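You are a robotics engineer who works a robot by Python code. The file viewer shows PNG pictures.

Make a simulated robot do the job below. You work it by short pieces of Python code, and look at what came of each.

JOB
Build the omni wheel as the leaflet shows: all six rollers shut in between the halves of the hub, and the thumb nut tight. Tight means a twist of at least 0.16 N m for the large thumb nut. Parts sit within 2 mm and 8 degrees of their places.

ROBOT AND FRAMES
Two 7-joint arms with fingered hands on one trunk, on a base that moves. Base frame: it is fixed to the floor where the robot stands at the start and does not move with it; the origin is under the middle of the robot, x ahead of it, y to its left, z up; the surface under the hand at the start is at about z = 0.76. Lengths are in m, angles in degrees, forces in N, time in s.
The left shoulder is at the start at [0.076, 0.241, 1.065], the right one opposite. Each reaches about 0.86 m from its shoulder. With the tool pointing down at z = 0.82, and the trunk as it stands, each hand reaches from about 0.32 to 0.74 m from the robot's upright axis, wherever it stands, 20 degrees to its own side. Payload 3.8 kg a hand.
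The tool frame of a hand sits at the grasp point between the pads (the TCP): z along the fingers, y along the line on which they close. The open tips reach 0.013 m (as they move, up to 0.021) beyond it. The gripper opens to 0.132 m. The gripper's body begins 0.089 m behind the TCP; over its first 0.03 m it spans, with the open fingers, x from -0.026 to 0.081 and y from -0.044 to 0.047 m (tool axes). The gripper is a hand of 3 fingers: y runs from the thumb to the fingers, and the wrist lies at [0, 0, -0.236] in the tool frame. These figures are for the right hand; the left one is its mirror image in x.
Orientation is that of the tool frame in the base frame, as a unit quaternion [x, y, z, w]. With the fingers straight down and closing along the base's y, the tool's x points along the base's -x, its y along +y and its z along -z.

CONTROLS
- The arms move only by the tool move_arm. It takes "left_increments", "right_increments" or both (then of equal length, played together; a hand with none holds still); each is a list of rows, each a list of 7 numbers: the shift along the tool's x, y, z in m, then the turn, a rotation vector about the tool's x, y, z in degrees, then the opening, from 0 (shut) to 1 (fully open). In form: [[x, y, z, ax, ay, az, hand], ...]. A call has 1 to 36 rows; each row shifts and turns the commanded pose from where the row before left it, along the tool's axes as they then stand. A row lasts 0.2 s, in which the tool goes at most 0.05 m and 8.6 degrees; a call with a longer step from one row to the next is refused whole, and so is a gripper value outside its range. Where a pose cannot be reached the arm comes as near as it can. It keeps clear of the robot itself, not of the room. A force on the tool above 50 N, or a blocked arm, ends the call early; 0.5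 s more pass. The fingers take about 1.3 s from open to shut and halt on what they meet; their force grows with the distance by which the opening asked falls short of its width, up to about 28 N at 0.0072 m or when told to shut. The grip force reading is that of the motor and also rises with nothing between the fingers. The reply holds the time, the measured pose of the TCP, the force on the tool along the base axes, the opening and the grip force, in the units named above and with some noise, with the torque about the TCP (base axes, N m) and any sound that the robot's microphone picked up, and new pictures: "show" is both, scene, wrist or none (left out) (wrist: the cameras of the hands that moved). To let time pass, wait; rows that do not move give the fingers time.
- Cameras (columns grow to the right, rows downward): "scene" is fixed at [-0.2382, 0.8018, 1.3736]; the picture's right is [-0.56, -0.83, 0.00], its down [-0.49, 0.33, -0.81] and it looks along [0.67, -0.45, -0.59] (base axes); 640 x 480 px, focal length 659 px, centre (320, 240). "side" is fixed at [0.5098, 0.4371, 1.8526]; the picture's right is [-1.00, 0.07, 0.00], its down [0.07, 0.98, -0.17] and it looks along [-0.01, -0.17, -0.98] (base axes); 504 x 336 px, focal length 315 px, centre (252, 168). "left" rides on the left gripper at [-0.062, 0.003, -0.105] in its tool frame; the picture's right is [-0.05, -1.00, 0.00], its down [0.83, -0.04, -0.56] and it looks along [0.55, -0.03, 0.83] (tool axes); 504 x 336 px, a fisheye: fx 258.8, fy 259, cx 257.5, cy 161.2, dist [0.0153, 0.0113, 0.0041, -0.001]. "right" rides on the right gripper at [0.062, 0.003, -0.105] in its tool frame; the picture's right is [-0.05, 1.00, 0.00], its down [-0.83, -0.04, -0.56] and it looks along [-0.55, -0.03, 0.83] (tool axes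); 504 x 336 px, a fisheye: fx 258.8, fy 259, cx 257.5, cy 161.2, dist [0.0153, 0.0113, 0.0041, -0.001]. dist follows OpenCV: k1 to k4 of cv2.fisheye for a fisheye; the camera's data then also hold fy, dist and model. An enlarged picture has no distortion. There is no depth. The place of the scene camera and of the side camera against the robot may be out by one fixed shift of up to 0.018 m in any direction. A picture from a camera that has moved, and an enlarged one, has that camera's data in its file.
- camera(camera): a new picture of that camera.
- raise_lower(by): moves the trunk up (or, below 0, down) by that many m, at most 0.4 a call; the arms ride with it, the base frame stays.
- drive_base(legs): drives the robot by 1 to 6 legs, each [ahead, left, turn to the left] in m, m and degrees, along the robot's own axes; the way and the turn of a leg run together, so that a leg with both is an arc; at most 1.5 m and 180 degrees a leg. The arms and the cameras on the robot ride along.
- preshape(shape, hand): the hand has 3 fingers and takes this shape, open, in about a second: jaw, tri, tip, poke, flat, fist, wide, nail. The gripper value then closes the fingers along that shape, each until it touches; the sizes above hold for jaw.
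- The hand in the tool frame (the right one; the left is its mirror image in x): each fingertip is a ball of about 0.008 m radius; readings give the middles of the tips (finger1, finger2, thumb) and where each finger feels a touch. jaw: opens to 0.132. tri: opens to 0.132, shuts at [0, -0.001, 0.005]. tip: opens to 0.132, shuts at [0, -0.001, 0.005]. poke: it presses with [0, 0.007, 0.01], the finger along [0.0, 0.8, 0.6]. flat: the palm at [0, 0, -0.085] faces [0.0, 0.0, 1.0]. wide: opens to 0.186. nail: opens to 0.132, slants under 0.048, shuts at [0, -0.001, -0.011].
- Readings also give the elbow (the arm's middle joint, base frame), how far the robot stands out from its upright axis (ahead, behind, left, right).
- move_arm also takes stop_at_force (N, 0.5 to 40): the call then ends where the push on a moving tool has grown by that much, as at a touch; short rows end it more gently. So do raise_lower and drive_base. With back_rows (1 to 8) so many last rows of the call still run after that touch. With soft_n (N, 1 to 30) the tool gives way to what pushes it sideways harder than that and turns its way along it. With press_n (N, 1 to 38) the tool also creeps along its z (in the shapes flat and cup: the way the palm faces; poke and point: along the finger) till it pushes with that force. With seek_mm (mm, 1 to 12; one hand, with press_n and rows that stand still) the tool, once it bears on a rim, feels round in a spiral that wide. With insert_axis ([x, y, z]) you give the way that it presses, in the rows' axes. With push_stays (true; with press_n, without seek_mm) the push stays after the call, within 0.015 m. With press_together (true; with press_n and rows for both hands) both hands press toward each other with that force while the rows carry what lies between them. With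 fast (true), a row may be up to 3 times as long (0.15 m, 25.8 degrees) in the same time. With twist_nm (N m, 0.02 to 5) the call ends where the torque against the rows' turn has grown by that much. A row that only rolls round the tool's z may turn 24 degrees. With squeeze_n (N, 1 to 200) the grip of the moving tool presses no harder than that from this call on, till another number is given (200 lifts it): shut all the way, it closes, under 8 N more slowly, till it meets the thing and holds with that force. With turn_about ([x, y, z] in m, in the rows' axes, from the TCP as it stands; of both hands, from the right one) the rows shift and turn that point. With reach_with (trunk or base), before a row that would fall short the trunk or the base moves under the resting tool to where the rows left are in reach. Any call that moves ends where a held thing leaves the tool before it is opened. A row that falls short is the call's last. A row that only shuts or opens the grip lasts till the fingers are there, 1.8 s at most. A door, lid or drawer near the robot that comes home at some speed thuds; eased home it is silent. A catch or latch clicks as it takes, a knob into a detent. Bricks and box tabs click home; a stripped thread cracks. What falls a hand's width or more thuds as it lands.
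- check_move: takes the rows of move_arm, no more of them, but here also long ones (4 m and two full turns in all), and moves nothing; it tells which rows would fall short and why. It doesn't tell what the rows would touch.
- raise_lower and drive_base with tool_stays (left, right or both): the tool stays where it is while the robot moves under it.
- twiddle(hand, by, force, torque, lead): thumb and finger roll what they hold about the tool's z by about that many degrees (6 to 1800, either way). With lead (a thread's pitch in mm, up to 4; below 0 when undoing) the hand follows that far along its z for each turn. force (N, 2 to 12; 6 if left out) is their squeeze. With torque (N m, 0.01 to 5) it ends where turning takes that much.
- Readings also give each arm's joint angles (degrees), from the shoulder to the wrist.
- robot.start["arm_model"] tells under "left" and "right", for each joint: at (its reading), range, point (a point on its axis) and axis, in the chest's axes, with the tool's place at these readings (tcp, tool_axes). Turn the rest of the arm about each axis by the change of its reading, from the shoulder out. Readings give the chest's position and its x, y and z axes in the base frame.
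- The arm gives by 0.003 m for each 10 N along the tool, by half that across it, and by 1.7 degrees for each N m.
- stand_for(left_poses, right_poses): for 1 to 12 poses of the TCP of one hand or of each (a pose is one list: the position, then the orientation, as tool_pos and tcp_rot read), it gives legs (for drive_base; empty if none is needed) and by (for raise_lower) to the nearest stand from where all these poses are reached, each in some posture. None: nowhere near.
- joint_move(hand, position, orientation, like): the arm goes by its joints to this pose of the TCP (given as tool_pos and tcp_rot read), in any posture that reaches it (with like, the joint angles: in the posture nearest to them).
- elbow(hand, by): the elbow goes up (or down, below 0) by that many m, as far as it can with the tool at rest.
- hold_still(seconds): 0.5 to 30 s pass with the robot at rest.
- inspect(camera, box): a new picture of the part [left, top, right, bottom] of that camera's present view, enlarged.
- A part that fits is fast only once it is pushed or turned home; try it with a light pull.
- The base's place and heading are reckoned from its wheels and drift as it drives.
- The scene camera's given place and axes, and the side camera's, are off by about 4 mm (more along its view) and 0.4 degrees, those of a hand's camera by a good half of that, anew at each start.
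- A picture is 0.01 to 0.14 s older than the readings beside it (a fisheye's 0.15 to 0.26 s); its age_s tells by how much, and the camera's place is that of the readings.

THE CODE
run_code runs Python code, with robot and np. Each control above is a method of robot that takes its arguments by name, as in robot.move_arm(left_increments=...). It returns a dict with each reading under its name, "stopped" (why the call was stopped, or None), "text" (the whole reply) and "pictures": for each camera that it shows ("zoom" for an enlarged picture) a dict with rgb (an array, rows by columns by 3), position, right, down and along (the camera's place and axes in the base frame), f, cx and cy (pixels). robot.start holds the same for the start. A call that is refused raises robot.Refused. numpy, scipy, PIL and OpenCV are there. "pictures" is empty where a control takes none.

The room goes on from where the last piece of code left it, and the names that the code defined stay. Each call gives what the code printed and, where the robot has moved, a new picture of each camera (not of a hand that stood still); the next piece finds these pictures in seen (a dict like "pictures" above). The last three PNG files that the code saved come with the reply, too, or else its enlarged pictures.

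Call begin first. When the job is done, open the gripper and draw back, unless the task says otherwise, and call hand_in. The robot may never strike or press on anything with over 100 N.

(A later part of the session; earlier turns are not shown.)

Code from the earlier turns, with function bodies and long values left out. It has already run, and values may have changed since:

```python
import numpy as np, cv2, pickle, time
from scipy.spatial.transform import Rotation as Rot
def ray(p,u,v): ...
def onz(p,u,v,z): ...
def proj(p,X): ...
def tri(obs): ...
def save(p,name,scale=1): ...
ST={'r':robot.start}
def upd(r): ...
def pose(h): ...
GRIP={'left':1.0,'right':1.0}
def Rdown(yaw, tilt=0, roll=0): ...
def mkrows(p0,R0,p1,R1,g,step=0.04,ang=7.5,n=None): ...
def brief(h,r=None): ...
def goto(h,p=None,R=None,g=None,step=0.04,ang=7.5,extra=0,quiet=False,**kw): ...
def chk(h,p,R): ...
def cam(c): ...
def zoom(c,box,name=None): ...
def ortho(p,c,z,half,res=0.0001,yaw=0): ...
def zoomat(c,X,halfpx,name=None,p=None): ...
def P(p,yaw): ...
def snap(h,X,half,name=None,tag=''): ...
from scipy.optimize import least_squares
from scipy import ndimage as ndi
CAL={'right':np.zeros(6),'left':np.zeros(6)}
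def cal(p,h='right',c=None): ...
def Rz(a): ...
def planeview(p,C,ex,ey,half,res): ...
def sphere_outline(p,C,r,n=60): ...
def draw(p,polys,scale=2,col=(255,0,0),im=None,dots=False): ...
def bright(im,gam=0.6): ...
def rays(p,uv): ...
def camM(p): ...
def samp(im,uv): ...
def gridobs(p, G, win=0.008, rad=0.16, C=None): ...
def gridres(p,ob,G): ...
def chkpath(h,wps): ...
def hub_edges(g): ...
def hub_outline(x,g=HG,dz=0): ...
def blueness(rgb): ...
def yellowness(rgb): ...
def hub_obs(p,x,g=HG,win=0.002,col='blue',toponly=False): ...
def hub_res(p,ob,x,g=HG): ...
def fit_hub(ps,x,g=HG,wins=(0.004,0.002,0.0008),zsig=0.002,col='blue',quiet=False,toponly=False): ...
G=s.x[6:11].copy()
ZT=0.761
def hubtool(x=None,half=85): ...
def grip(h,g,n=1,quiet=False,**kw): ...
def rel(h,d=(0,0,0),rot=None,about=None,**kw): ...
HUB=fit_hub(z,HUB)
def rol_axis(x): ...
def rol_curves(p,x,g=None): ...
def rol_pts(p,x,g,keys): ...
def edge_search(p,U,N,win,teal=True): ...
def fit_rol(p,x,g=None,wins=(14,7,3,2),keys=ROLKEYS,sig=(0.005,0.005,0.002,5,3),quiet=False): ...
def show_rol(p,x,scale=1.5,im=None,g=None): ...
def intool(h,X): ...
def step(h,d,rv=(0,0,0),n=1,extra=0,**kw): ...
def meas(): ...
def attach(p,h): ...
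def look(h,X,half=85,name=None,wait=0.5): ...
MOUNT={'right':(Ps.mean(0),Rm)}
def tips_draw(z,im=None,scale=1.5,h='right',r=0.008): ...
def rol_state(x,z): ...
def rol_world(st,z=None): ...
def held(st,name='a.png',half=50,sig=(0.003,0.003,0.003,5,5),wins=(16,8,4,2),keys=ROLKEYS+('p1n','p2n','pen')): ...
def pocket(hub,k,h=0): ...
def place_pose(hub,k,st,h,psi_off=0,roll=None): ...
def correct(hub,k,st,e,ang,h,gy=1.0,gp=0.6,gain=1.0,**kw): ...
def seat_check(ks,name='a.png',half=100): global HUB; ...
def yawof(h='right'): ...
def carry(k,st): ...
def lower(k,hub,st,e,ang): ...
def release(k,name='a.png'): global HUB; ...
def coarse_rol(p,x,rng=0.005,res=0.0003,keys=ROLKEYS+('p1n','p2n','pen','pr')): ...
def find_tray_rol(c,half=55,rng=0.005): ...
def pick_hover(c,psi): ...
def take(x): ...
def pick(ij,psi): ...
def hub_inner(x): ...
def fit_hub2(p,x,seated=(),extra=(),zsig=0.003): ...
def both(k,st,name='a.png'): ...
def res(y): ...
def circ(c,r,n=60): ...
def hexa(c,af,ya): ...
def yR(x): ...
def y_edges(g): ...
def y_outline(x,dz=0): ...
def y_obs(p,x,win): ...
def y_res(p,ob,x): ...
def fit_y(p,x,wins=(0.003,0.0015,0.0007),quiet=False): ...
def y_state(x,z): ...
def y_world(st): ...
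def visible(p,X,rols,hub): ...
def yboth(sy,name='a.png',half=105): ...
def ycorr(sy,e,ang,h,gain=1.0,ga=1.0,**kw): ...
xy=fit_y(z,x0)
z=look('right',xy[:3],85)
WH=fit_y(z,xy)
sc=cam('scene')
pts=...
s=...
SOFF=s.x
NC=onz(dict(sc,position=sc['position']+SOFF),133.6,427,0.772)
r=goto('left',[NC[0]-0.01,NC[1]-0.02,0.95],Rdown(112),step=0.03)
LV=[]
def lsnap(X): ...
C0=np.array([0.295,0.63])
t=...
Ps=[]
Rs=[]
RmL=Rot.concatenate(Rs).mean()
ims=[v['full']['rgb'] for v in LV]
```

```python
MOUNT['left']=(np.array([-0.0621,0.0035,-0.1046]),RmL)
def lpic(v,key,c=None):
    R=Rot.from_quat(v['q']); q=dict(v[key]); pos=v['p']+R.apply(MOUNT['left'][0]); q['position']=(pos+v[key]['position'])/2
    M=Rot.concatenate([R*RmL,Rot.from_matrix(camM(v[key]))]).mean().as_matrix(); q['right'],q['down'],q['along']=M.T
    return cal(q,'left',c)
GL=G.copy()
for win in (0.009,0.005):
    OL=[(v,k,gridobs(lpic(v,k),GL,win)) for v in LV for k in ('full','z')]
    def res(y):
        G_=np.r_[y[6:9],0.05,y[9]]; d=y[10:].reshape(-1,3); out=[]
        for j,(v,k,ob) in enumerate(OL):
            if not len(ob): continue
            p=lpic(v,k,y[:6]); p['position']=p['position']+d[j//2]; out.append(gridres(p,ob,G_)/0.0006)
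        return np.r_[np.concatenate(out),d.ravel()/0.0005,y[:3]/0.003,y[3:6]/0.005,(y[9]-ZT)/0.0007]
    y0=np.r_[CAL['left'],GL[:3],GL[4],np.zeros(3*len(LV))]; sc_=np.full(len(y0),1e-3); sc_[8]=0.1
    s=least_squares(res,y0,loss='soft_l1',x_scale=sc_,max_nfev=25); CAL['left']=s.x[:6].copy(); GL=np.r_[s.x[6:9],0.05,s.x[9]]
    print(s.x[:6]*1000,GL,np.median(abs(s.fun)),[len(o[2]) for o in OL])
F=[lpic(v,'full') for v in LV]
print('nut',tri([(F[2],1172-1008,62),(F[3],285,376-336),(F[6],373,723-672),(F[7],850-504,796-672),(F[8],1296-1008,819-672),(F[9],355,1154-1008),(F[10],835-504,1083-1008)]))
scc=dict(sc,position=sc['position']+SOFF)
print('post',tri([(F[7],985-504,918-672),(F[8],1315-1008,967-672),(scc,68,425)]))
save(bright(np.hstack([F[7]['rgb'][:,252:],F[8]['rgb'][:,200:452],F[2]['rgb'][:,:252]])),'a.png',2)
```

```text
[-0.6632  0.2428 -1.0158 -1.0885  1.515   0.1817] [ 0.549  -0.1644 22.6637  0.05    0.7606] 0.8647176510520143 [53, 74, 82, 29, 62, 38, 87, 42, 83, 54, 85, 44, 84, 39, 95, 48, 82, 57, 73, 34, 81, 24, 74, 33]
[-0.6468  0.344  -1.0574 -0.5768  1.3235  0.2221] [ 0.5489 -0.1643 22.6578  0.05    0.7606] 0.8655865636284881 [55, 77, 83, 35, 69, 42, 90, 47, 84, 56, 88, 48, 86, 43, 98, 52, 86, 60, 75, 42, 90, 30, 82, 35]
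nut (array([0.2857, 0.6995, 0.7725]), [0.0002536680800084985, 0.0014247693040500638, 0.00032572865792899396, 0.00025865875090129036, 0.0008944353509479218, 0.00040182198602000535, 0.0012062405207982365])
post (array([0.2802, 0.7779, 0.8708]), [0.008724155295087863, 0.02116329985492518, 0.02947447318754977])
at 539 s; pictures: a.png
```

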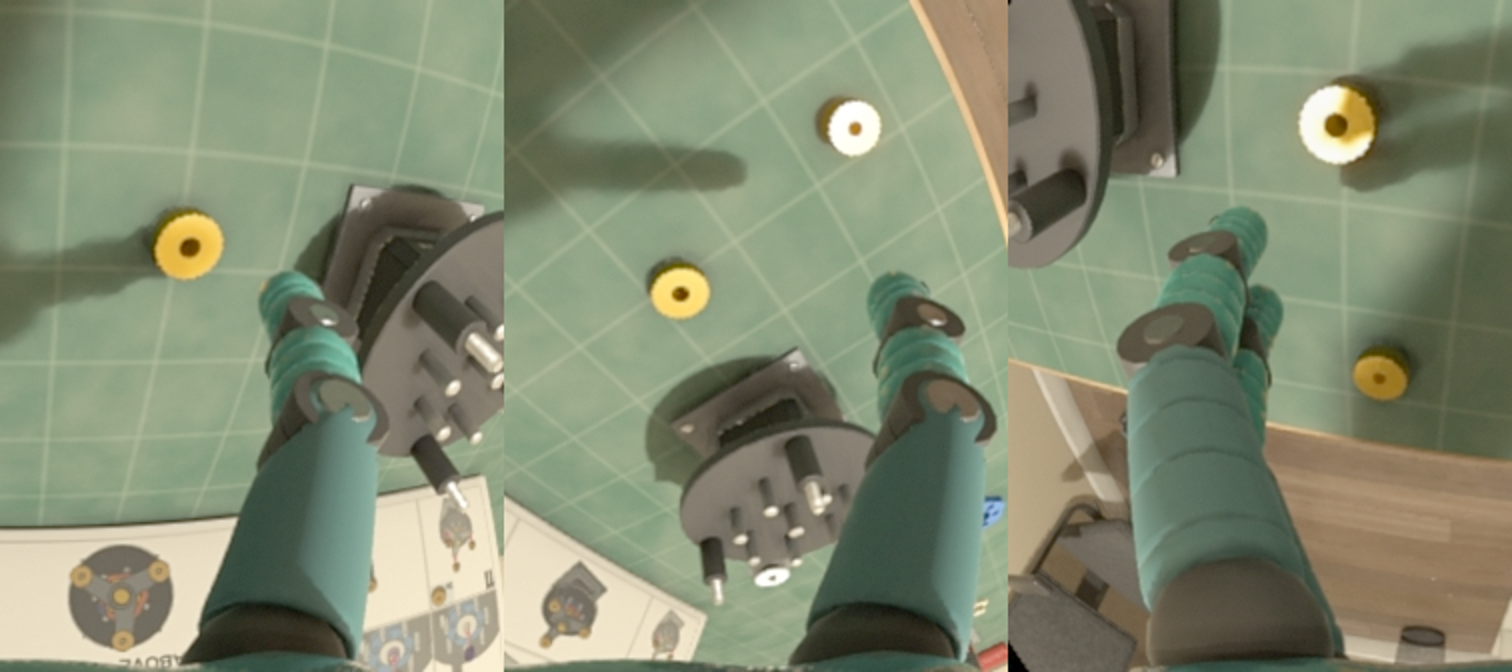

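```python
NC=np.array([0.2857,0.6995,0.7725]); Q=Rz(22.66)
for nm,o in (('near post',[(F[7],497,181),(F[8],358.5,254)]),('far post',[(F[7],483.5,251.5),(F[8],307,300.5)]),('near post foot',[(F[7],467,150),(F[8],347,224)])):
    X,e=tri(o); print(nm,X,e,'rel a,l',Q.T@(X-NC))
zd=X[2]
for uv in ((432,180),(440,160),(455,137),(480,115),(433,205)): print('disc',Q.T@(onz(F[7],*uv,zd)-NC))
for uv in ((428,94),): print('plate',Q.T@(onz(F[7],*uv,0.764)-NC))
```

```text
near post [0.2472 0.7632 0.8633] [0.001329757871806343, 0.0013297578718064796] rel a,l [-0.011   0.0736  0.0908]
far post [0.3039 0.8485 0.8573] [0.00044884030968705074, 0.0004488403096870788] rel a,l [0.0742 0.1305 0.0848]
near post foot [0.2471 0.7708 0.8227] [0.0001958448715999942, 0.00019584487159984878] rel a,l [-0.0081  0.0807  0.0502]
disc [0.0177 0.0575 0.0502]
disc [0.0004 0.057  0.0502]
disc [-0.018   0.0628  0.0502]
disc [-0.0357  0.0798  0.0502]
disc [0.0434 0.0712 0.0502]
plate [-0.0277  0.0757 -0.0085]
at 539 s; pictures: none, as the robot has not moved
```

```python
upd(robot.preshape(shape='tip',hand='left')); GRIP['left']=1.0
goto('left',[0.295,0.64,0.86],Rdown(180),g=0.30,quiet=True)
goto('left',[0.295,0.65,0.86],Rdown(247),quiet=True)
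print(chk('left',[NC[0],NC[1],0.774],Rdown(247)))
r=goto('left',[NC[0],NC[1],0.85],Rdown(247),step=0.01,stop_at_force=4)
r=goto('left',[NC[0],NC[1],0.81],Rdown(247),step=0.01,stop_at_force=4); print(r['left_joint angles'])
z=look('left',NC,42); save(z,'a.png',1.5)
zoom('scene',[40,300,280,480],'b.png');
```

```text
every row is in reach
left fingertips at the last pose, as now bent (base frame): [[0.307, 0.678, 0.771], [0.317, 0.7, 0.771], [0.261, 0.711, 0.772]]
left pos [0.2853 0.6979 0.8509] yaw -113.0 z [ 0.0039  0.005  -1.    ] F [0.3, -0.1, 0.0] M [0.01, -0.02, 0.0] w 0.0399 gf 0.1 stop None
left pos [0.2872 0.7016 0.8113] yaw -113.0 z [-0.0022  0.0033 -1.    ] F [0.7, 0.4, 0.2] M [0.0, 0.01, 0.03] w 0.0399 gf 0.2 stop None
[-13.8, 112.0, 19.4, 99.2, -73.5, 65.5, 147.6]
at 550 s; pictures: scene, left, side, a.png, b.png
```

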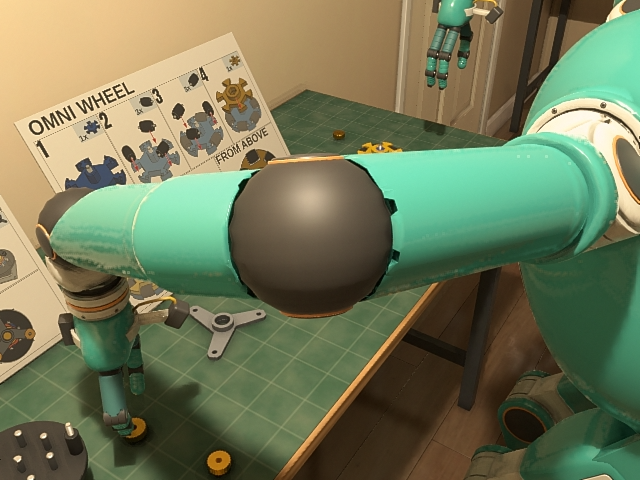

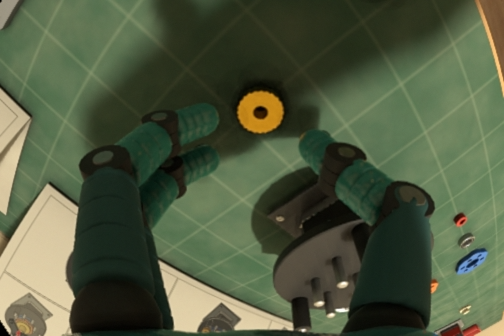

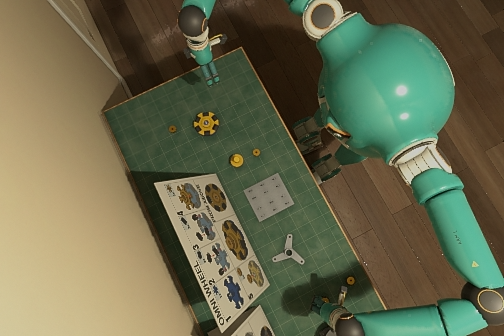

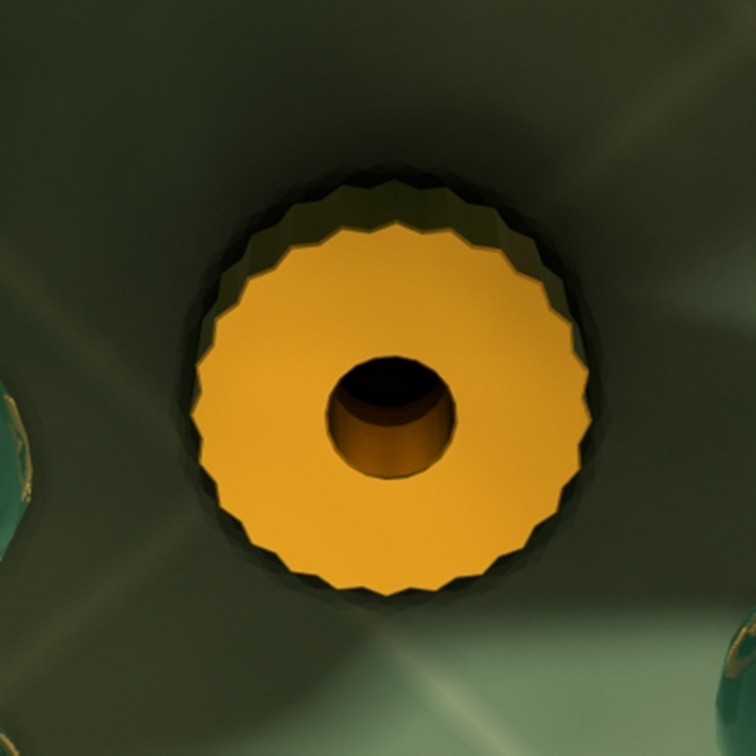

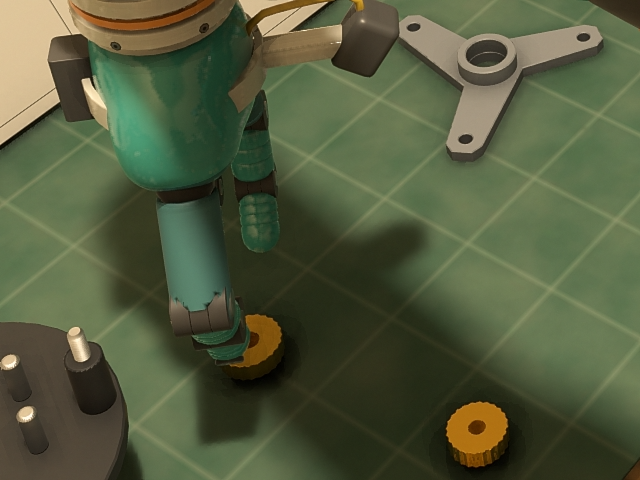

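```python
lib13=r'''
NG=dict(R=0.0137,r=0.0045,h=0.0115)
def nR(x): return Rot.from_rotvec(np.radians([x[3],x[4],0])).as_matrix()
def nut_obs(p,x,win):
    R=nR(x); f=ndi.gaussian_filter(p['rgb'].astype(float),(0.7,0.7,0)); H,W=f.shape[:2]; out=[]
    t=np.arange(-win-0.0005,win+0.00051,0.00004)
    for kind,r,sg,n in ((0,NG['R'],1,180),(1,NG['r'],-1,60)):
        for a in np.arange(n)*2*np.pi/n:
            d=R@[np.cos(a),np.sin(a),0]; w=min(1,0.002/win) if kind else 1
            uv=proj(p,x[:3]+(r+sg*t*w)[:,None]*d)
            if uv.min()<2 or uv[:,0].max()>W-3 or uv[:,1].max()>H-3: continue
            c=np.stack([samp(f[...,j],uv) for j in range(3)],1); v=c[:,0]
            g=v[:-8]-v[8:]; k=np.argmax(g[8:-8])+8
            if g[k]<14: continue
            i,o=c[k-6],c[min(k+16,len(c)-1)]
            if i[0]<i[1]*0.98 or (o[1]>o[0]*1.45 and o[2]>o[0]*1.1): continue
            out.append([*rays(p,proj(p,x[:3]+(r+sg*t[k+4]*w)*d))[0],kind])
    return np.array(out).reshape(-1,4)
def nut_res(p,ob,x,g=None):
    g=g or NG; R=nR(x); o=R.T@(p['position']-x[:3]); d=ob[:,:3]@camM(p).T@R; X=o+d*(-o[2]/d[:,2])[:,None]
    return (np.hypot(X[:,0],X[:,1])-np.where(ob[:,3]==0,g['R'],g['r']))/np.where(ob[:,3]==0,0.0002,0.0001)
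def fit_nut(p,x,sig=(0.002,1,1),wins=(0.003,0.0015,0.0008),quiet=False):
    x=np.array(x,float); x0=x.copy()
    for win in wins:
        ob=nut_obs(p,x,win)
        def res(y):
            e=nut_res(p,ob,y); return np.r_[np.sign(e)*np.sqrt(4*np.log1p(e*e/4)) if win<0.002 else np.sign(e)*np.sqrt(2*(np.sqrt(1+e*e)-1)),(y[2:]-x0[2:])/np.array(sig)]
        s=least_squares(res,x,x_scale=[1e-3,1e-3,1e-3,1,1]); x=s.x
    if not quiet: print('nut fit',x,'n',np.bincount(ob[:,3].astype(int)),'mad %.2f'%np.median(abs(s.fun)))
    return x
def nut_curves(x):
    R=nR(x); return [circ([0,0,dz],r)@R.T+x[:3] for r,dz in ((NG['R'],0),(NG['r'],0),(NG['R'],-NG['h']))]
'''
open('lib13.py','w').write(lib13); exec(lib13)
xn=fit_nut(z,np.r_[NC,0,0],sig=(0.0001,0.05,0.05)); ob=nut_obs(z,xn,0.001)
s=least_squares(lambda y:nut_res(z,ob,np.r_[y[:2],NC[2],0,0],dict(R=y[2],r=y[3])),np.r_[xn[:2],0.0137,0.0045],loss='soft_l1',x_scale=1e-3); print(s.x)
NG.update(R=s.x[2],r=s.x[3]); xn=np.r_[s.x[:2],NC[2],0,0]
a=draw(z,nut_curves(xn),1.5,dots=True)
NT=np.array([0,0.0009,0.0015]); Rg=Rdown(247)
grip('left',0.26,2,quiet=True)
goto('left',xn[:3]-Rg.apply(NT)+[0,0,0.016],Rg,step=0.006,stop_at_force=3,quiet=True)
z=look('left',NC,50); xn=fit_nut(z,xn,sig=(0.003,0.1,0.1)); print('err',(intool('left',xn[:3])-NT)*1000)
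goto('left',xn[:3]-Rg.apply(NT)+[0,0,0.003],Rg,step=0.004,stop_at_force=3,quiet=True)
z=look('left',NC,60); xn=fit_nut(z,xn,sig=(0.003,0.1,0.1)); print('err',(intool('left',xn[:3])-NT)*1000,ST['r']['left_fingertips'])
save(np.hstack([a,tips_draw(z,draw(z,nut_curves(xn),1.5,dots=True),h='left')]),'a.png')
zoom('scene',[40,300,280,480],'b.png');
```

```text
nut fit [ 0.2856  0.7012  0.7725 -0.0084 -0.0004] n [180  60] mad 0.69
[0.2856 0.7012 0.0136 0.0046]
nut fit [ 0.2851  0.6991  0.7724 -0.0234 -0.0126] n [180  60] mad 0.56
err [-0.3633  0.5954 15.6498]
nut fit [ 0.2845  0.6994  0.7736 -0.0063 -0.035 ] n [180  60] mad 0.59
err [ 0.0459 -0.0294  2.055 ] [[-0.012, 0.0255, 0.0062], [0.0122, 0.0254, 0.0058], [0.0004, -0.0266, 0.0036]]
at 554 s; pictures: scene, left, side, a.png, b.png
```

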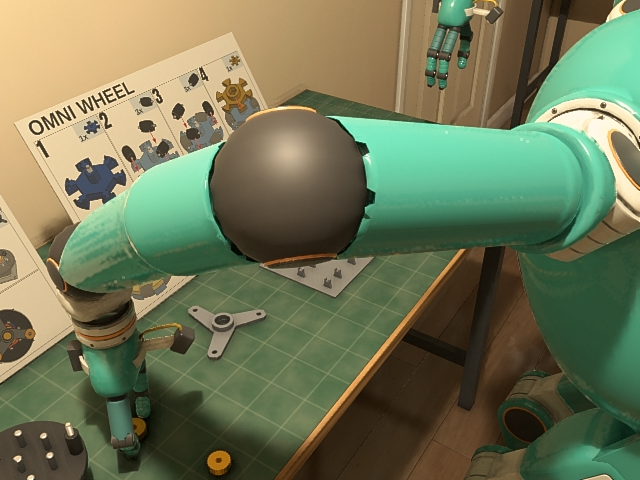

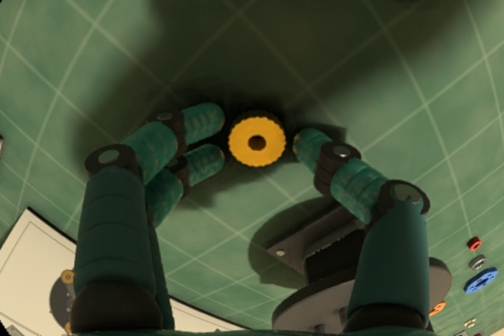

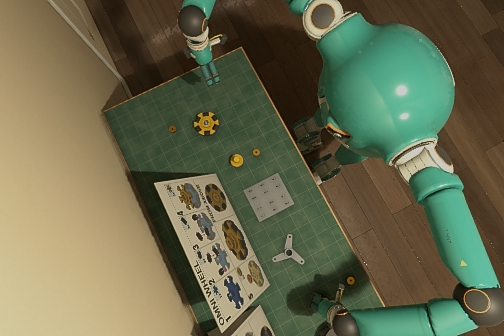

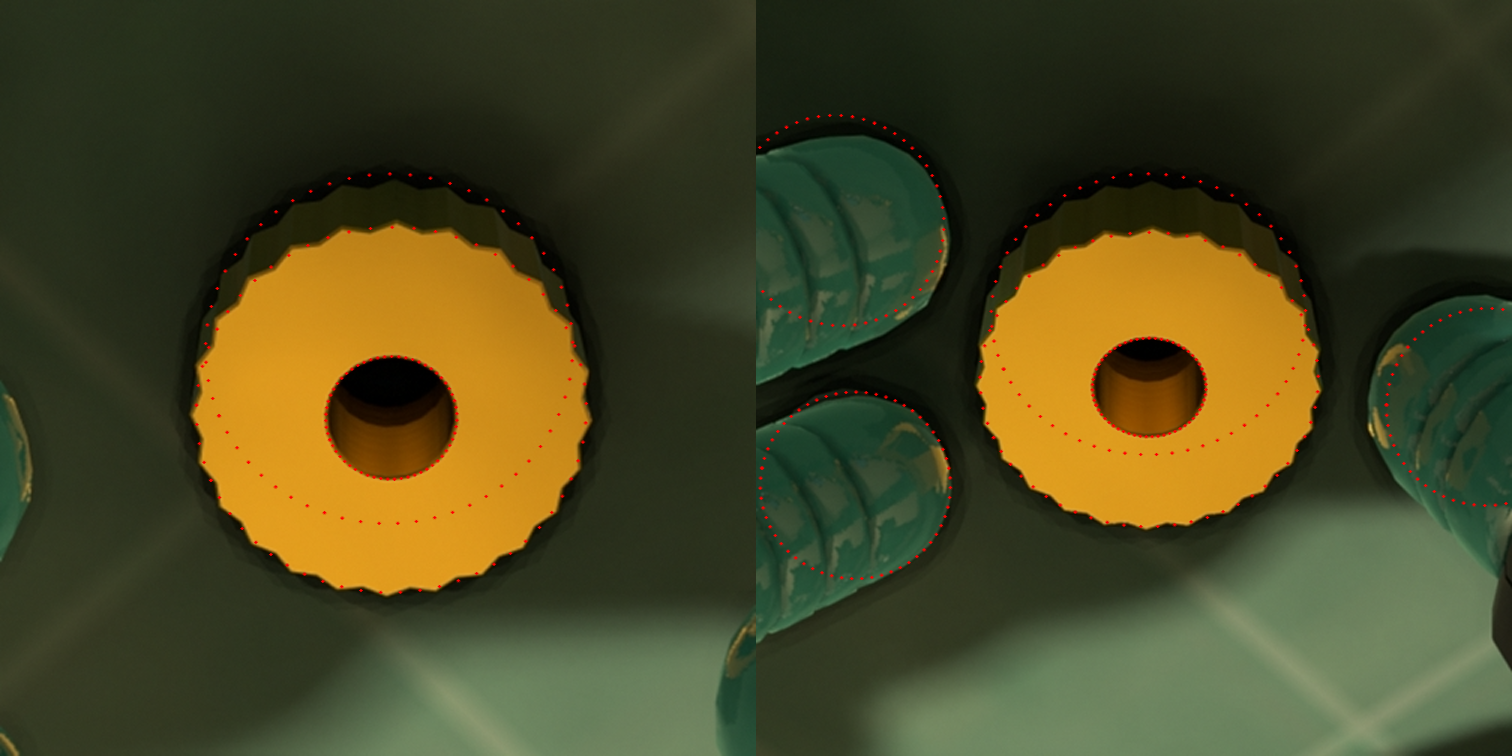

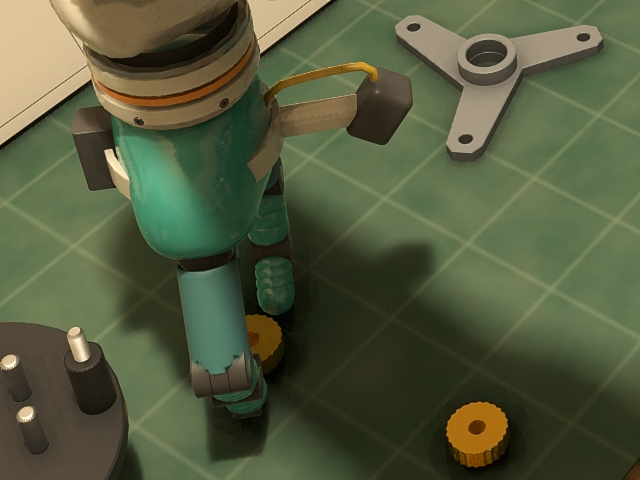

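```python
r=rel('left',[0,0,-0.005],step=0.001,stop_at_force=2.5); r=upd(robot.hold_still(seconds=0.6)); print(r['left_mean force'],r.get('left_touch'))
z=look('left',NC,60,wait=0); xn=fit_nut(z,xn,sig=(0.003,0.1,0.1)); print('in tool',intool('left',xn[:3])*1000)
r=grip('left',0.0,2,squeeze_n=7)
r=rel('left',[0,0,0.008],step=0.002); print(r.get('left_touch'))
z=look('left',NC+[0,0,0.008],55); xn=fit_nut(z,xn+[0,0,0.008,0,0],sig=(0.004,2,2)); print('in tool',intool('left',xn[:3])*1000,ST['r']['left_mean force'])
save(tips_draw(z,draw(z,nut_curves(xn),1.5,dots=True),h='left'),'a.png')
zoom('scene',[80,380,200,470],'b.png');
```

```text
STOPPED stopped in row 5 (left hand): the force on the tool changed by as much as was asked; the commanded pose now lies on the row's line, as far along as the tool got
left pos [0.2847 0.7001 0.7746] yaw -112.8 z [-0.0022  0.0033 -1.    ] F [-0.2, 0.2, 0.7] M [-0.01, 0.0, 0.01] w 0.0333 gf 0.0 stop stopped in row 5 (left hand): the force on the tool changed by as much as was asked; the commanded pose now lies on the row's line, as far along as the tool got
[0.15, -0.11, 0.59] [[-0.0129, 0.0252, 0.0147], None, None]
nut fit [ 0.2849  0.7002  0.7724  0.0012 -0.0501] n [180  60] mad 0.58
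in tool [0.1905 0.2521 2.1391]
left pos [0.2845 0.7001 0.7744] yaw -112.8 z [-0.0022  0.0033 -1.    ] F [-0.2, -0.6, 0.6] M [0.0, 0.01, -0.03] w 0.0192 gf 6.2 stop None
  tips [[-0.0118, 0.0192, 0.0047], [0.0121, 0.0181, 0.005], [0.0, -0.0179, 0.0043]] {'left_touch': [[-0.0092, 0.013, 0.0047], [0.0083, 0.0146, 0.0063], [-0.0008, -0.0105, 0.0032]]}
left pos [0.2844 0.6997 0.7837] yaw -112.8 z [-0.0022  0.0033 -1.    ] F [-0.1, 0.5, -0.2] M [0.0, -0.03, 0.01] w 0.0193 gf 6.8 stop None
[[-0.0091, 0.0125, 0.0052], [0.0083, 0.0128, 0.0052], [-0.001, -0.0106, 0.0038]]
nut fit [0.2864 0.6993 0.781  1.1978 0.3789] n [170  60] mad 0.67
in tool [0.5413 2.0242 2.5272] [0.18, 0.33, -0.33]
at 559 s; pictures: scene, left, side, a.png, b.png
```

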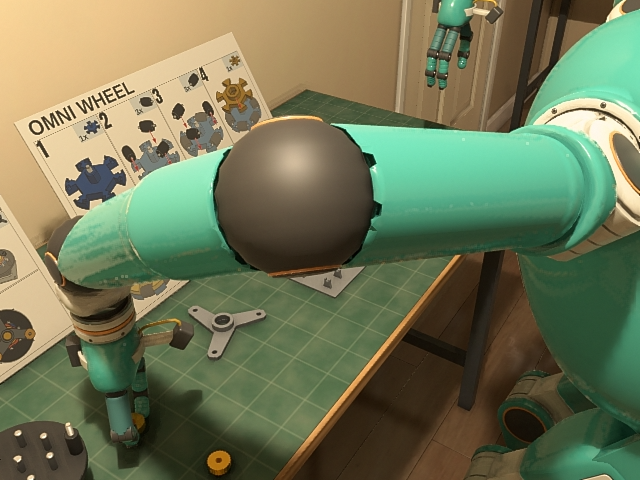

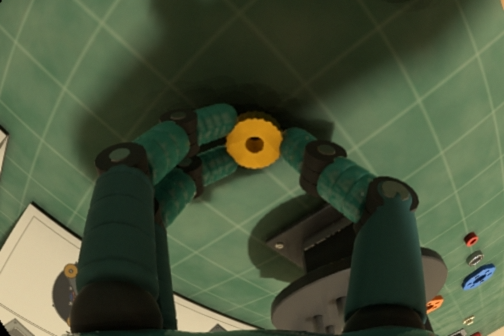

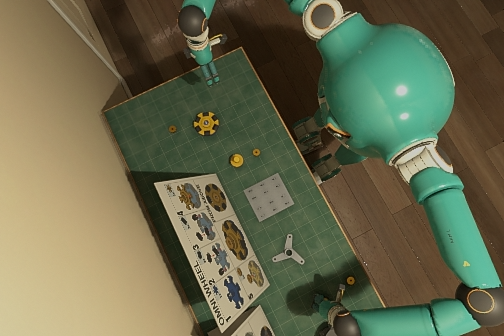

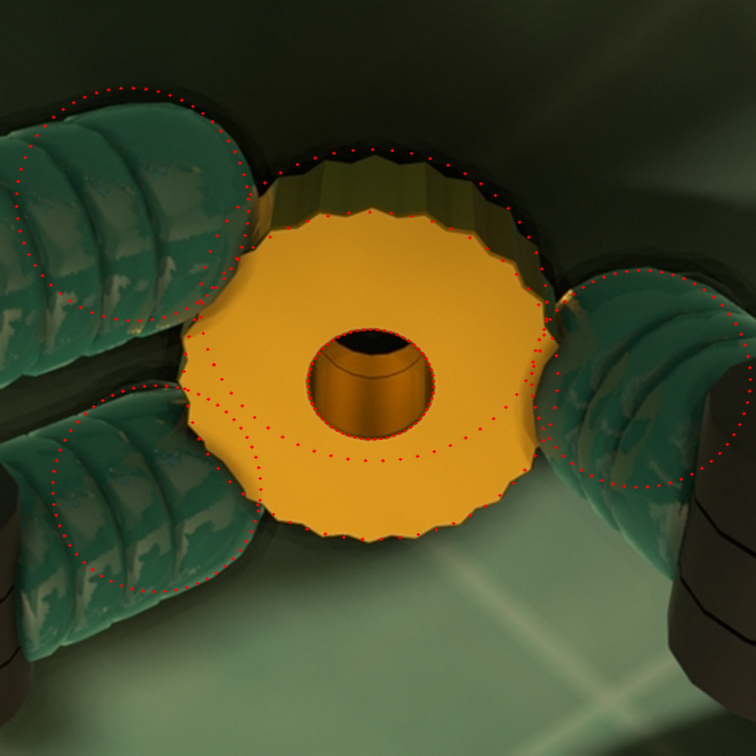

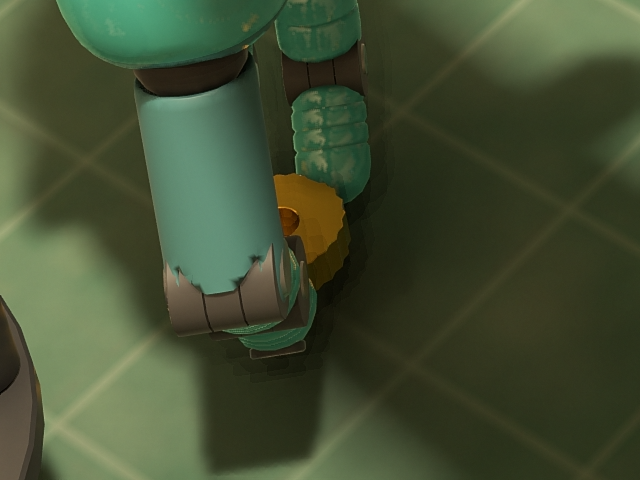

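```python
def n_state(x,z): return z['tR'].inv().apply(x[:3]-z['tp']), z['tR'].inv().apply(nR(x)[:,2])
def n_world(sn):
    p,R=pose('left'); n=R.apply(sn[1]); rv=np.degrees(np.cross([0,0,1],n)); return np.r_[p+R.apply(sn[0]),rv[:2]]
sn=n_state(xn,z)
rel('left',[0,0,0.03],step=0.008,quiet=True)
goto('left',[0.30,0.66,0.89],Rdown(247),step=0.015,quiet=True)
goto('left',[0.35,0.52,0.90],Rdown(180),step=0.02,ang=6,quiet=True)
r=goto('left',[0.43,0.37,0.90],Rdown(112.6),step=0.02,ang=6); print(r['left_joint angles'],r['left_elbow'],r.get('left_touch'))
zoom('scene',[430,330,640,480],'a.png'); sd=zoom('side',[270,80,370,200],'b.png')
for uv in ((468,408),(509,198)): print(Q.T@onz(scc,*uv,0.0 if uv[1]>300 else 0.72))
print(Q.T@onz(scc,498,420,0.45), Q.T@onz(scc,498,420,0.40),Q.T@onz(scc,498,420,0.5))
```

```text
left pos [0.4309 0.3715 0.9014] yaw 113.3 z [ 0.0089 -0.0083 -0.9999] F [0.0, -0.9, -0.5] M [-0.01, 0.01, -0.03] w 0.0189 gf 7.3 stop None
[-52.8, 146.2, 90.9, 113.9, -74.6, 80.7, 71.9] [0.2129, 0.5771, 1.1776] [[-0.0094, 0.013, 0.0057], [0.0077, 0.0121, 0.0061], [-0.0008, -0.0118, 0.0038]]
[ 0.3914 -0.3591  0.    ]
[ 0.3689 -0.2672  0.72  ]
[0.2362 0.0208 0.45  ] [ 0.2444 -0.0221  0.4   ] [0.2281 0.0637 0.5   ]
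at 568 s; pictures: scene, left, side, a.png, b.png
```

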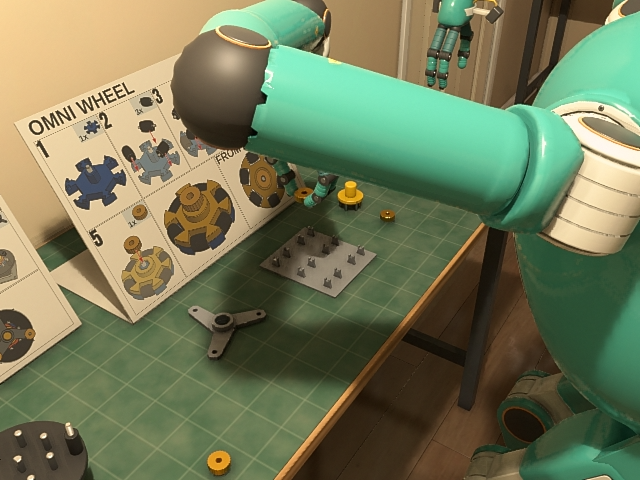

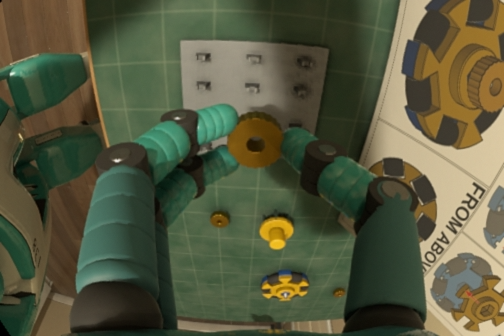

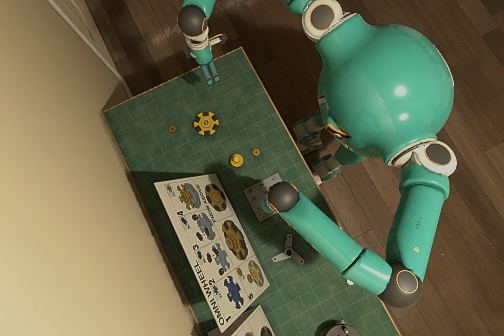

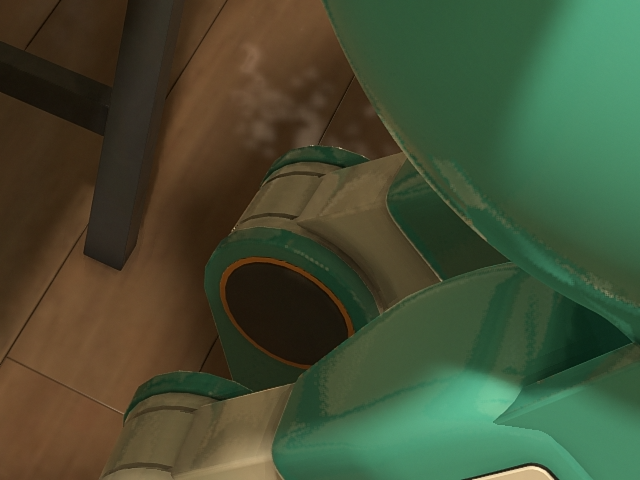

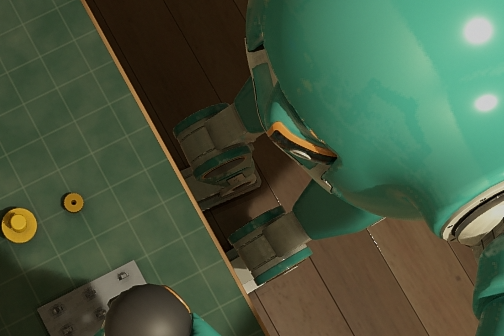

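```python
r=upd(robot.drive_base(legs=[[0,-0.20,0]])); print(r['stopped'],r['robot x, y, heading']); brief('left'); brief('right'); print(r.get('left_touch'))
t=chk('left',[WH[0],WH[1],0.80],Rdown(112.6)); print(t)
r=goto('left',[WH[0],WH[1],0.86],Rdown(112.6),step=0.015); print(r['left_joint angles'],r['left_elbow'])
z=look('left',WH[:3],90); save(bright(z['rgb'],0.7),'a.png',1.5)
```

```text
None [0.1717, -0.1035, 22.2]
left pos [0.5048 0.1906 0.9017] yaw 112.8 z [ 0.0072 -0.0072 -0.9999] F [-0.4, -0.1, -0.3] M [-0.02, 0.0, -0.03] w 0.0189 gf 7.1 stop None
right pos [ 0.6881 -0.2607  0.9194] yaw 22.1 z [ 0.0035  0.0027 -1.    ] F [-0.7, 0.4, 0.4] M [0.0, 0.03, -0.03] w 0.0946 gf 0.1 stop None
[[-0.0095, 0.0129, 0.0051], [0.0078, 0.0127, 0.0052], [-0.0011, -0.0121, 0.0038]]
left hand would fall short: row 1, 2, 3, 4, 5 (row 1: joint 2 at its end (1 is at the shoulder); short by 0.04 m and 0.0 degrees; another posture of the arm reaches the last pose; with reach_with the robot looks for a place from which the rows are in reach)
left fingertips at the last pose, as now bent (base frame): [[0.62, 0.066, 0.795], [0.63, 0.044, 0.795], [0.659, 0.069, 0.796]]
left pos [0.5084 0.1899 0.902 ] yaw 112.8 z [ 0.0072 -0.0072 -0.9999] F [1.2, 0.3, -0.1] M [-0.02, 0.02, 0.01] w 0.0189 gf 6.9 stop None
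[-52.8, 146.7, 90.8, 113.5, -74.5, 80.6, 71.9] [0.2912, 0.3945, 1.1753]
at 572 s; pictures: scene, right, left, side, a.png
```

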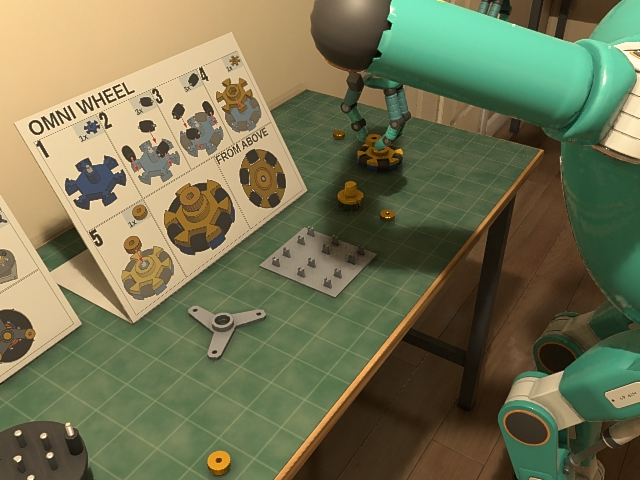

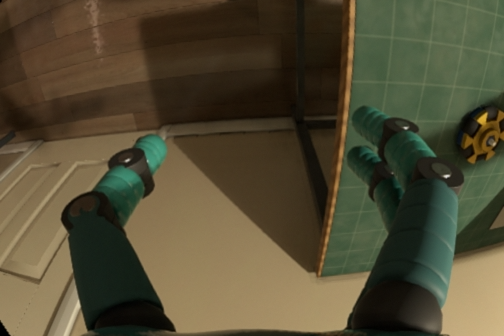

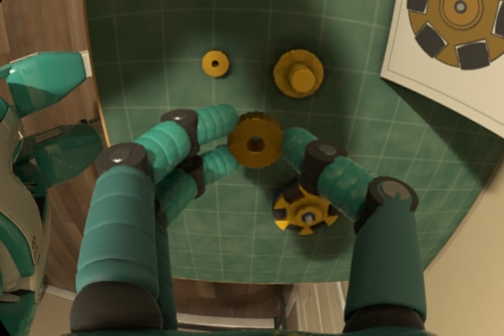

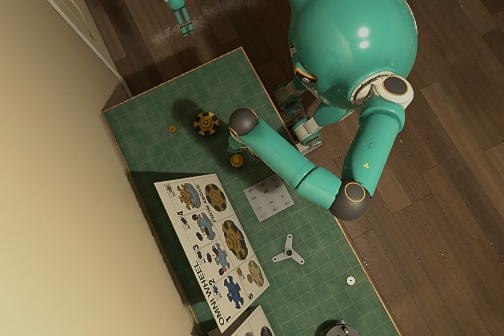

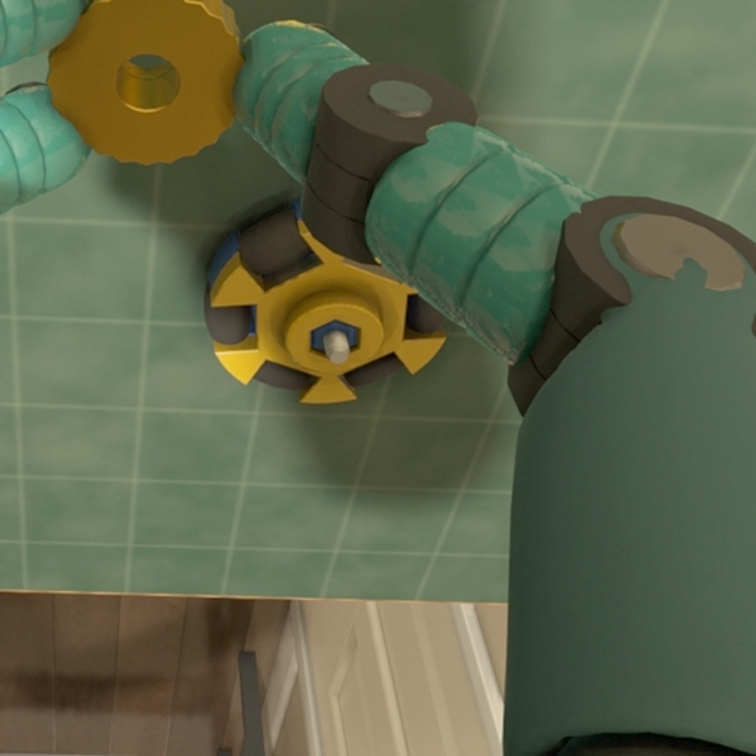

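```python
r=upd(robot.elbow(hand='left',by=-0.12)); print(r['stopped'],r['left_joint angles'],r['left_elbow']); brief('left')
print(chk('left',[WH[0],WH[1],0.80],Rdown(112.6)))
```

```text
None [-52.8, 146.7, 90.8, 113.5, -74.6, 80.6, 71.9] [0.2912, 0.3945, 1.1753]
left pos [0.5085 0.1897 0.9021] yaw 112.8 z [ 0.0072 -0.0072 -0.9999] F [-0.4, 1.3, -0.1] M [0.01, -0.03, 0.04] w 0.0189 gf 7.0 stop None
left hand would fall short: row 1, 2, 3, 4, 5 (row 1: joint 2 at its end (1 is at the shoulder); short by 0.041 m and 0.0 degrees; another posture of the arm reaches the last pose; with reach_with the robot looks for a place from which the rows are in reach)
left fingertips at the last pose, as now bent (base frame): [[0.619, 0.066, 0.794], [0.629, 0.044, 0.794], [0.658, 0.069, 0.795]]
at 572 s; pictures: scene, side
```

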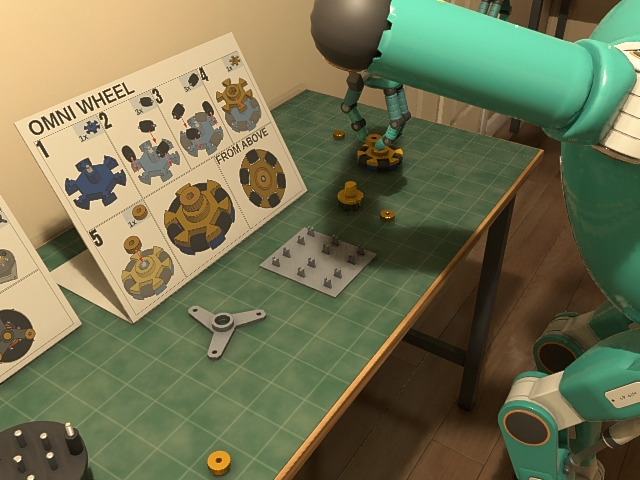

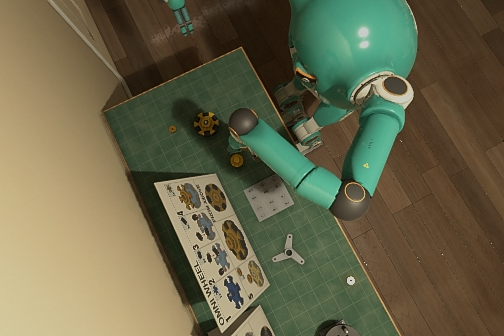

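```python
AM=robot.start['arm_model']
def fk(h,q):
    m=AM[h]; r=ST['r']; C=np.array(r['chest position']); A=np.array(r['chest axes']).T
    Rr=np.eye(3); t=np.zeros(3); pts=[]
    for i in range(7):
        p=np.array(m['point'][i]); a=np.array(m['axis'][i]); a=a/np.linalg.norm(a); pts.append(C+A@(Rr@p+t))
        Ri=Rot.from_rotvec(a*np.radians(q[i]-m['at'][i])).as_matrix(); t=t+Rr@(p-Ri@p); Rr=Rr@Ri
    return C+A@(Rr@np.array(m['tcp'])+t), Rot.from_matrix(A@Rr@np.array(m['tool_axes']).T), np.array(pts)
def ik(h,p,R,q0,w=(1,)*7):
    lo,hi=np.array(AM[h]['range']).T; q0=np.clip(np.array(q0,float),lo+0.1,hi-0.1)
    def res(q):
        a,b,_=fk(h,q); return np.r_[(a-p)*1000,np.degrees((b*R.inv()).as_rotvec())*3,(q-q0)*0.01*np.array(w)]
    s=least_squares(res,q0,bounds=(lo,hi)); return s.x,np.abs(s.fun[:6]).max()
q=ST['r']['left_joint angles']; print(fk('left',q)[0],pose('left')[0])
tgt=np.array([WH[0],WH[1],0.80])
for q0 in ([110,45,-75,90,-88,88,20],[90,50,-55,90,-88,88,20],[120,40,-85,90,-88,88,20]):
    s_,e_=ik('left',tgt,Rdown(112.6),q0); print(np.round(s_),e_,fk('left',s_)[2][3])
B=np.array([0.1717,-0.1035,0])
for al in ((0.42,0.40),(0.40,0.45),(0.38,0.35),(0.42,0.30)):
    p_=B+Rz(22.2)@[*al,0.90]
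    qa,ea=ik('left',p_,Rdown(112.6),[-30,100,50,115,-85,80,40]); qb,eb=ik('left',p_,Rdown(112.6),[90,85,-65,115,-85,80,40])
    dev=[(np.linalg.norm(fk('left',qa+(qb-qa)*u)[0]-p_),np.degrees((fk('left',qa+(qb-qa)*u)[1]*Rdown(112.6).inv()).magnitude())) for u in np.linspace(0,1,11)]
    print(al,p_,np.round(qa),round(ea,2),np.round(qb),round(eb,2),np.max(dev,0))
```

```text
[0.5069 0.1895 0.901 ] [0.5085 0.1897 0.9021]
[110.  34. -77.  88. -93.  86.  79.] 0.0019548064402731048 [0.4505 0.2918 1.0581]
[ 100.   30.  -63.   88. -103.   97.   77.] 0.0019025963309897568 [0.4452 0.2865 1.0074]
[115.  35. -84.  88. -88.  80.  79.] 0.0019566125570907467 [0.4526 0.2892 1.086 ]
(0.42, 0.4) [0.4094 0.4255 0.9   ] [-28. 114.  54. 109. -73.  81.  32.] 0.0 [ 92. 107. -63. 116. -76.  84.  34.] 0.0 [0.0256 3.4362]
(0.4, 0.45) [0.372  0.4643 0.9   ] [-26. 106.  54. 108. -76.  86.  25.] 0.0 [ 91. 115. -67. 114. -73.  81.  24.] 0.0 [0.019  4.1966]
(0.38, 0.35) [0.3913 0.3641 0.9   ] [-25. 113.  56. 122. -73.  81.  44.] 0.0 [ 93. 109. -62. 128. -75.  83.  45.] 0.0 [0.0172 2.4242]
(0.42, 0.3) [0.4472 0.333  0.9   ] [-30. 126.  58. 115. -69.  75.  47.] 0.0 [ 97.  95. -61. 123. -78.  89.  54.] 0.0 [ 0.086  13.5305]
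at 572 s; pictures: none, as the robot has not moved
```

```python
p_=B+Rz(22.2)@[0.395,0.40,0.92]
t=chk('left',p_,Rdown(112.6)); print(t)
assert 'every row' in t
r=goto('left',p_,Rdown(112.6),step=0.02); qa=np.array(r['left_joint angles']); print(qa,r['left_elbow'])
def devs(qa,qb,p_,R_): return np.max([(np.linalg.norm(fk('left',qa+(qb-qa)*u)[0]-p_),np.degrees((fk('left',qa+(qb-qa)*u)[1]*R_.inv()).magnitude())) for u in np.linspace(0,1,21)],0)
qb,eb=ik('left',p_,Rdown(112.6),[90,95,-65,118,-80,80,qa[6]]); print(np.round(qb),eb,devs(qa,qb,p_,Rdown(112.6)))
```

```text
every row is in reach
left fingertips at the last pose, as now bent (base frame): [[0.363, 0.42, 0.913], [0.373, 0.398, 0.913], [0.402, 0.423, 0.914]]
left pos [0.3852 0.4134 0.9184] yaw 113.0 z [ 0.0017 -0.0083 -1.    ] F [0.0, -0.5, -0.4] M [-0.02, 0.01, -0.01] w 0.0189 gf 7.4 stop None
[-43.3 108.9  74.9 113.4 -73.9  86.3  33.9] [0.0857, 0.4425, 1.163]
[ 93. 112. -62. 120. -73.  85.  34.] 0.00036519344992491654 [0.0089 2.3586]
at 575 s; pictures: scene, left, side
```

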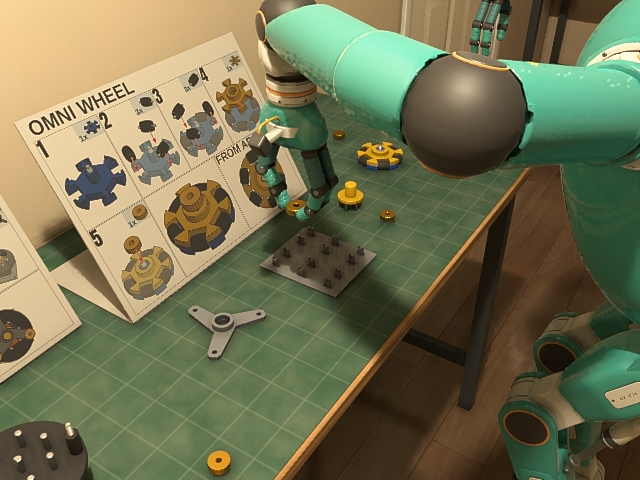

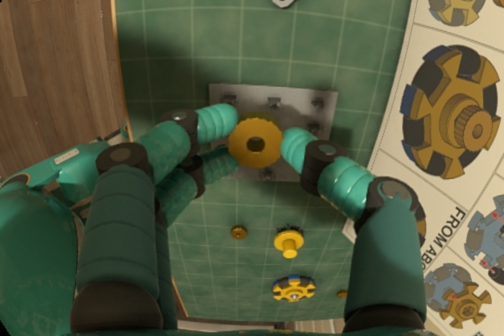

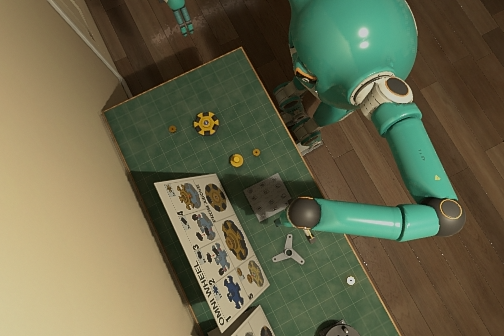

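```python
p0,R0=pose('left')
r=upd(robot.joint_move(hand='left',position=[float(v) for v in p0],orientation=[float(v) for v in R0.as_quat()],like=[float(v) for v in qb])); brief('left'); print(r['left_joint angles'],r['left_elbow'],r.get('left_touch'))
print(chk('left',[WH[0],WH[1],0.80],Rdown(112.6)))
```

```text
Traceback (most recent call last):
  File "code90", line 3, in <module>
    r=upd(robot.joint_move(hand='left',position=[float(v) for v in p0],orientation=[float(v) for v in R0.as_quat()],like=[float(v) for v in qb])); brief('left'); print(r['left_joint angles'],r['left_elbow'],r.get('left_touch'))
          ~~~~~~~~~~~~~~~~^^^^^^^^^^^^^^^^^^^^^^^^^^^^^^^^^^^^^^^^^^^^^^^^^^^^^^^^^^^^^^^^^^^^^^^^^^^^^^^^^^^^^^^^^^^^^^^^^^^^^^^^^^^^^^^^^^^^^^
Refused: it found no way there; nothing moved
at 575 s; pictures: scene, side
```

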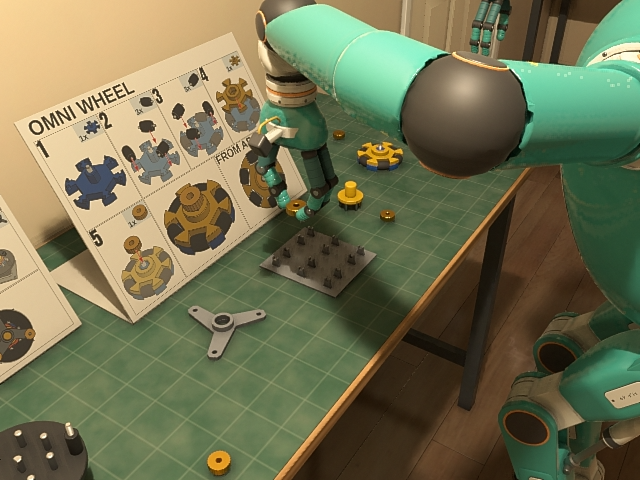

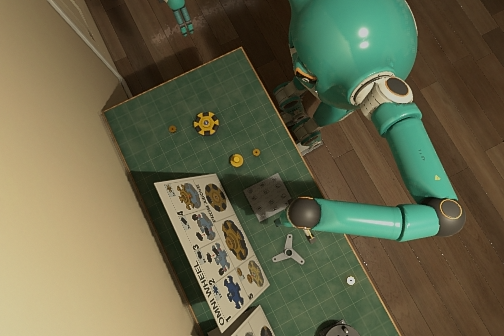

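```python
def tryjm(p_,R_,like):
    qa=np.array(ST['r']['left_joint angles']); qb,eb=ik('left',p_,R_,like); d=devs(qa,qb,(p_+pose('left')[0])/2,R_); print('plan',np.round(qb),round(eb,2),d)
    if d[0]>0.06 or d[1]>10 or eb>0.5: print('skip'); return False
    try:
        r=upd(robot.joint_move(hand='left',position=[float(v) for v in p_],orientation=[float(v) for v in R_.as_quat()],like=[float(v) for v in qb]))
    except robot.Refused as e: print('refused',e); return False
    brief('left'); print(r['left_joint angles'],r['left_elbow'],r.get('left_touch')); return True
p0,R0=pose('left')
ok=tryjm(p0+[0.01,-0.02,0.0],Rdown(112.6),[85,100,-55,118,-80,85,36])
if not ok: ok=tryjm(p0+[0.0,0.02,0.0],Rdown(112.6),[10,100,20,118,-80,85,36])
```

```text
plan [ 87. 109. -53. 122. -73.  86.  39.] 0.0 [0.0131 0.8912]
left pos [0.3952 0.393  0.918 ] yaw 112.3 z [-0.0044  0.0006 -1.    ] F [-0.6, -0.5, -0.6] M [0.03, 0.0, -0.04] w 0.0188 gf 6.8 stop None
[-0.2, 111.6, 34.8, 116.9, -70.5, 86.3, 37.8] [0.1024, 0.444, 1.1638] [[-0.009, 0.0133, 0.0049], [0.008, 0.0123, 0.0053], [-0.001, -0.0121, 0.0043]]
at 580 s; pictures: scene, left, side
```

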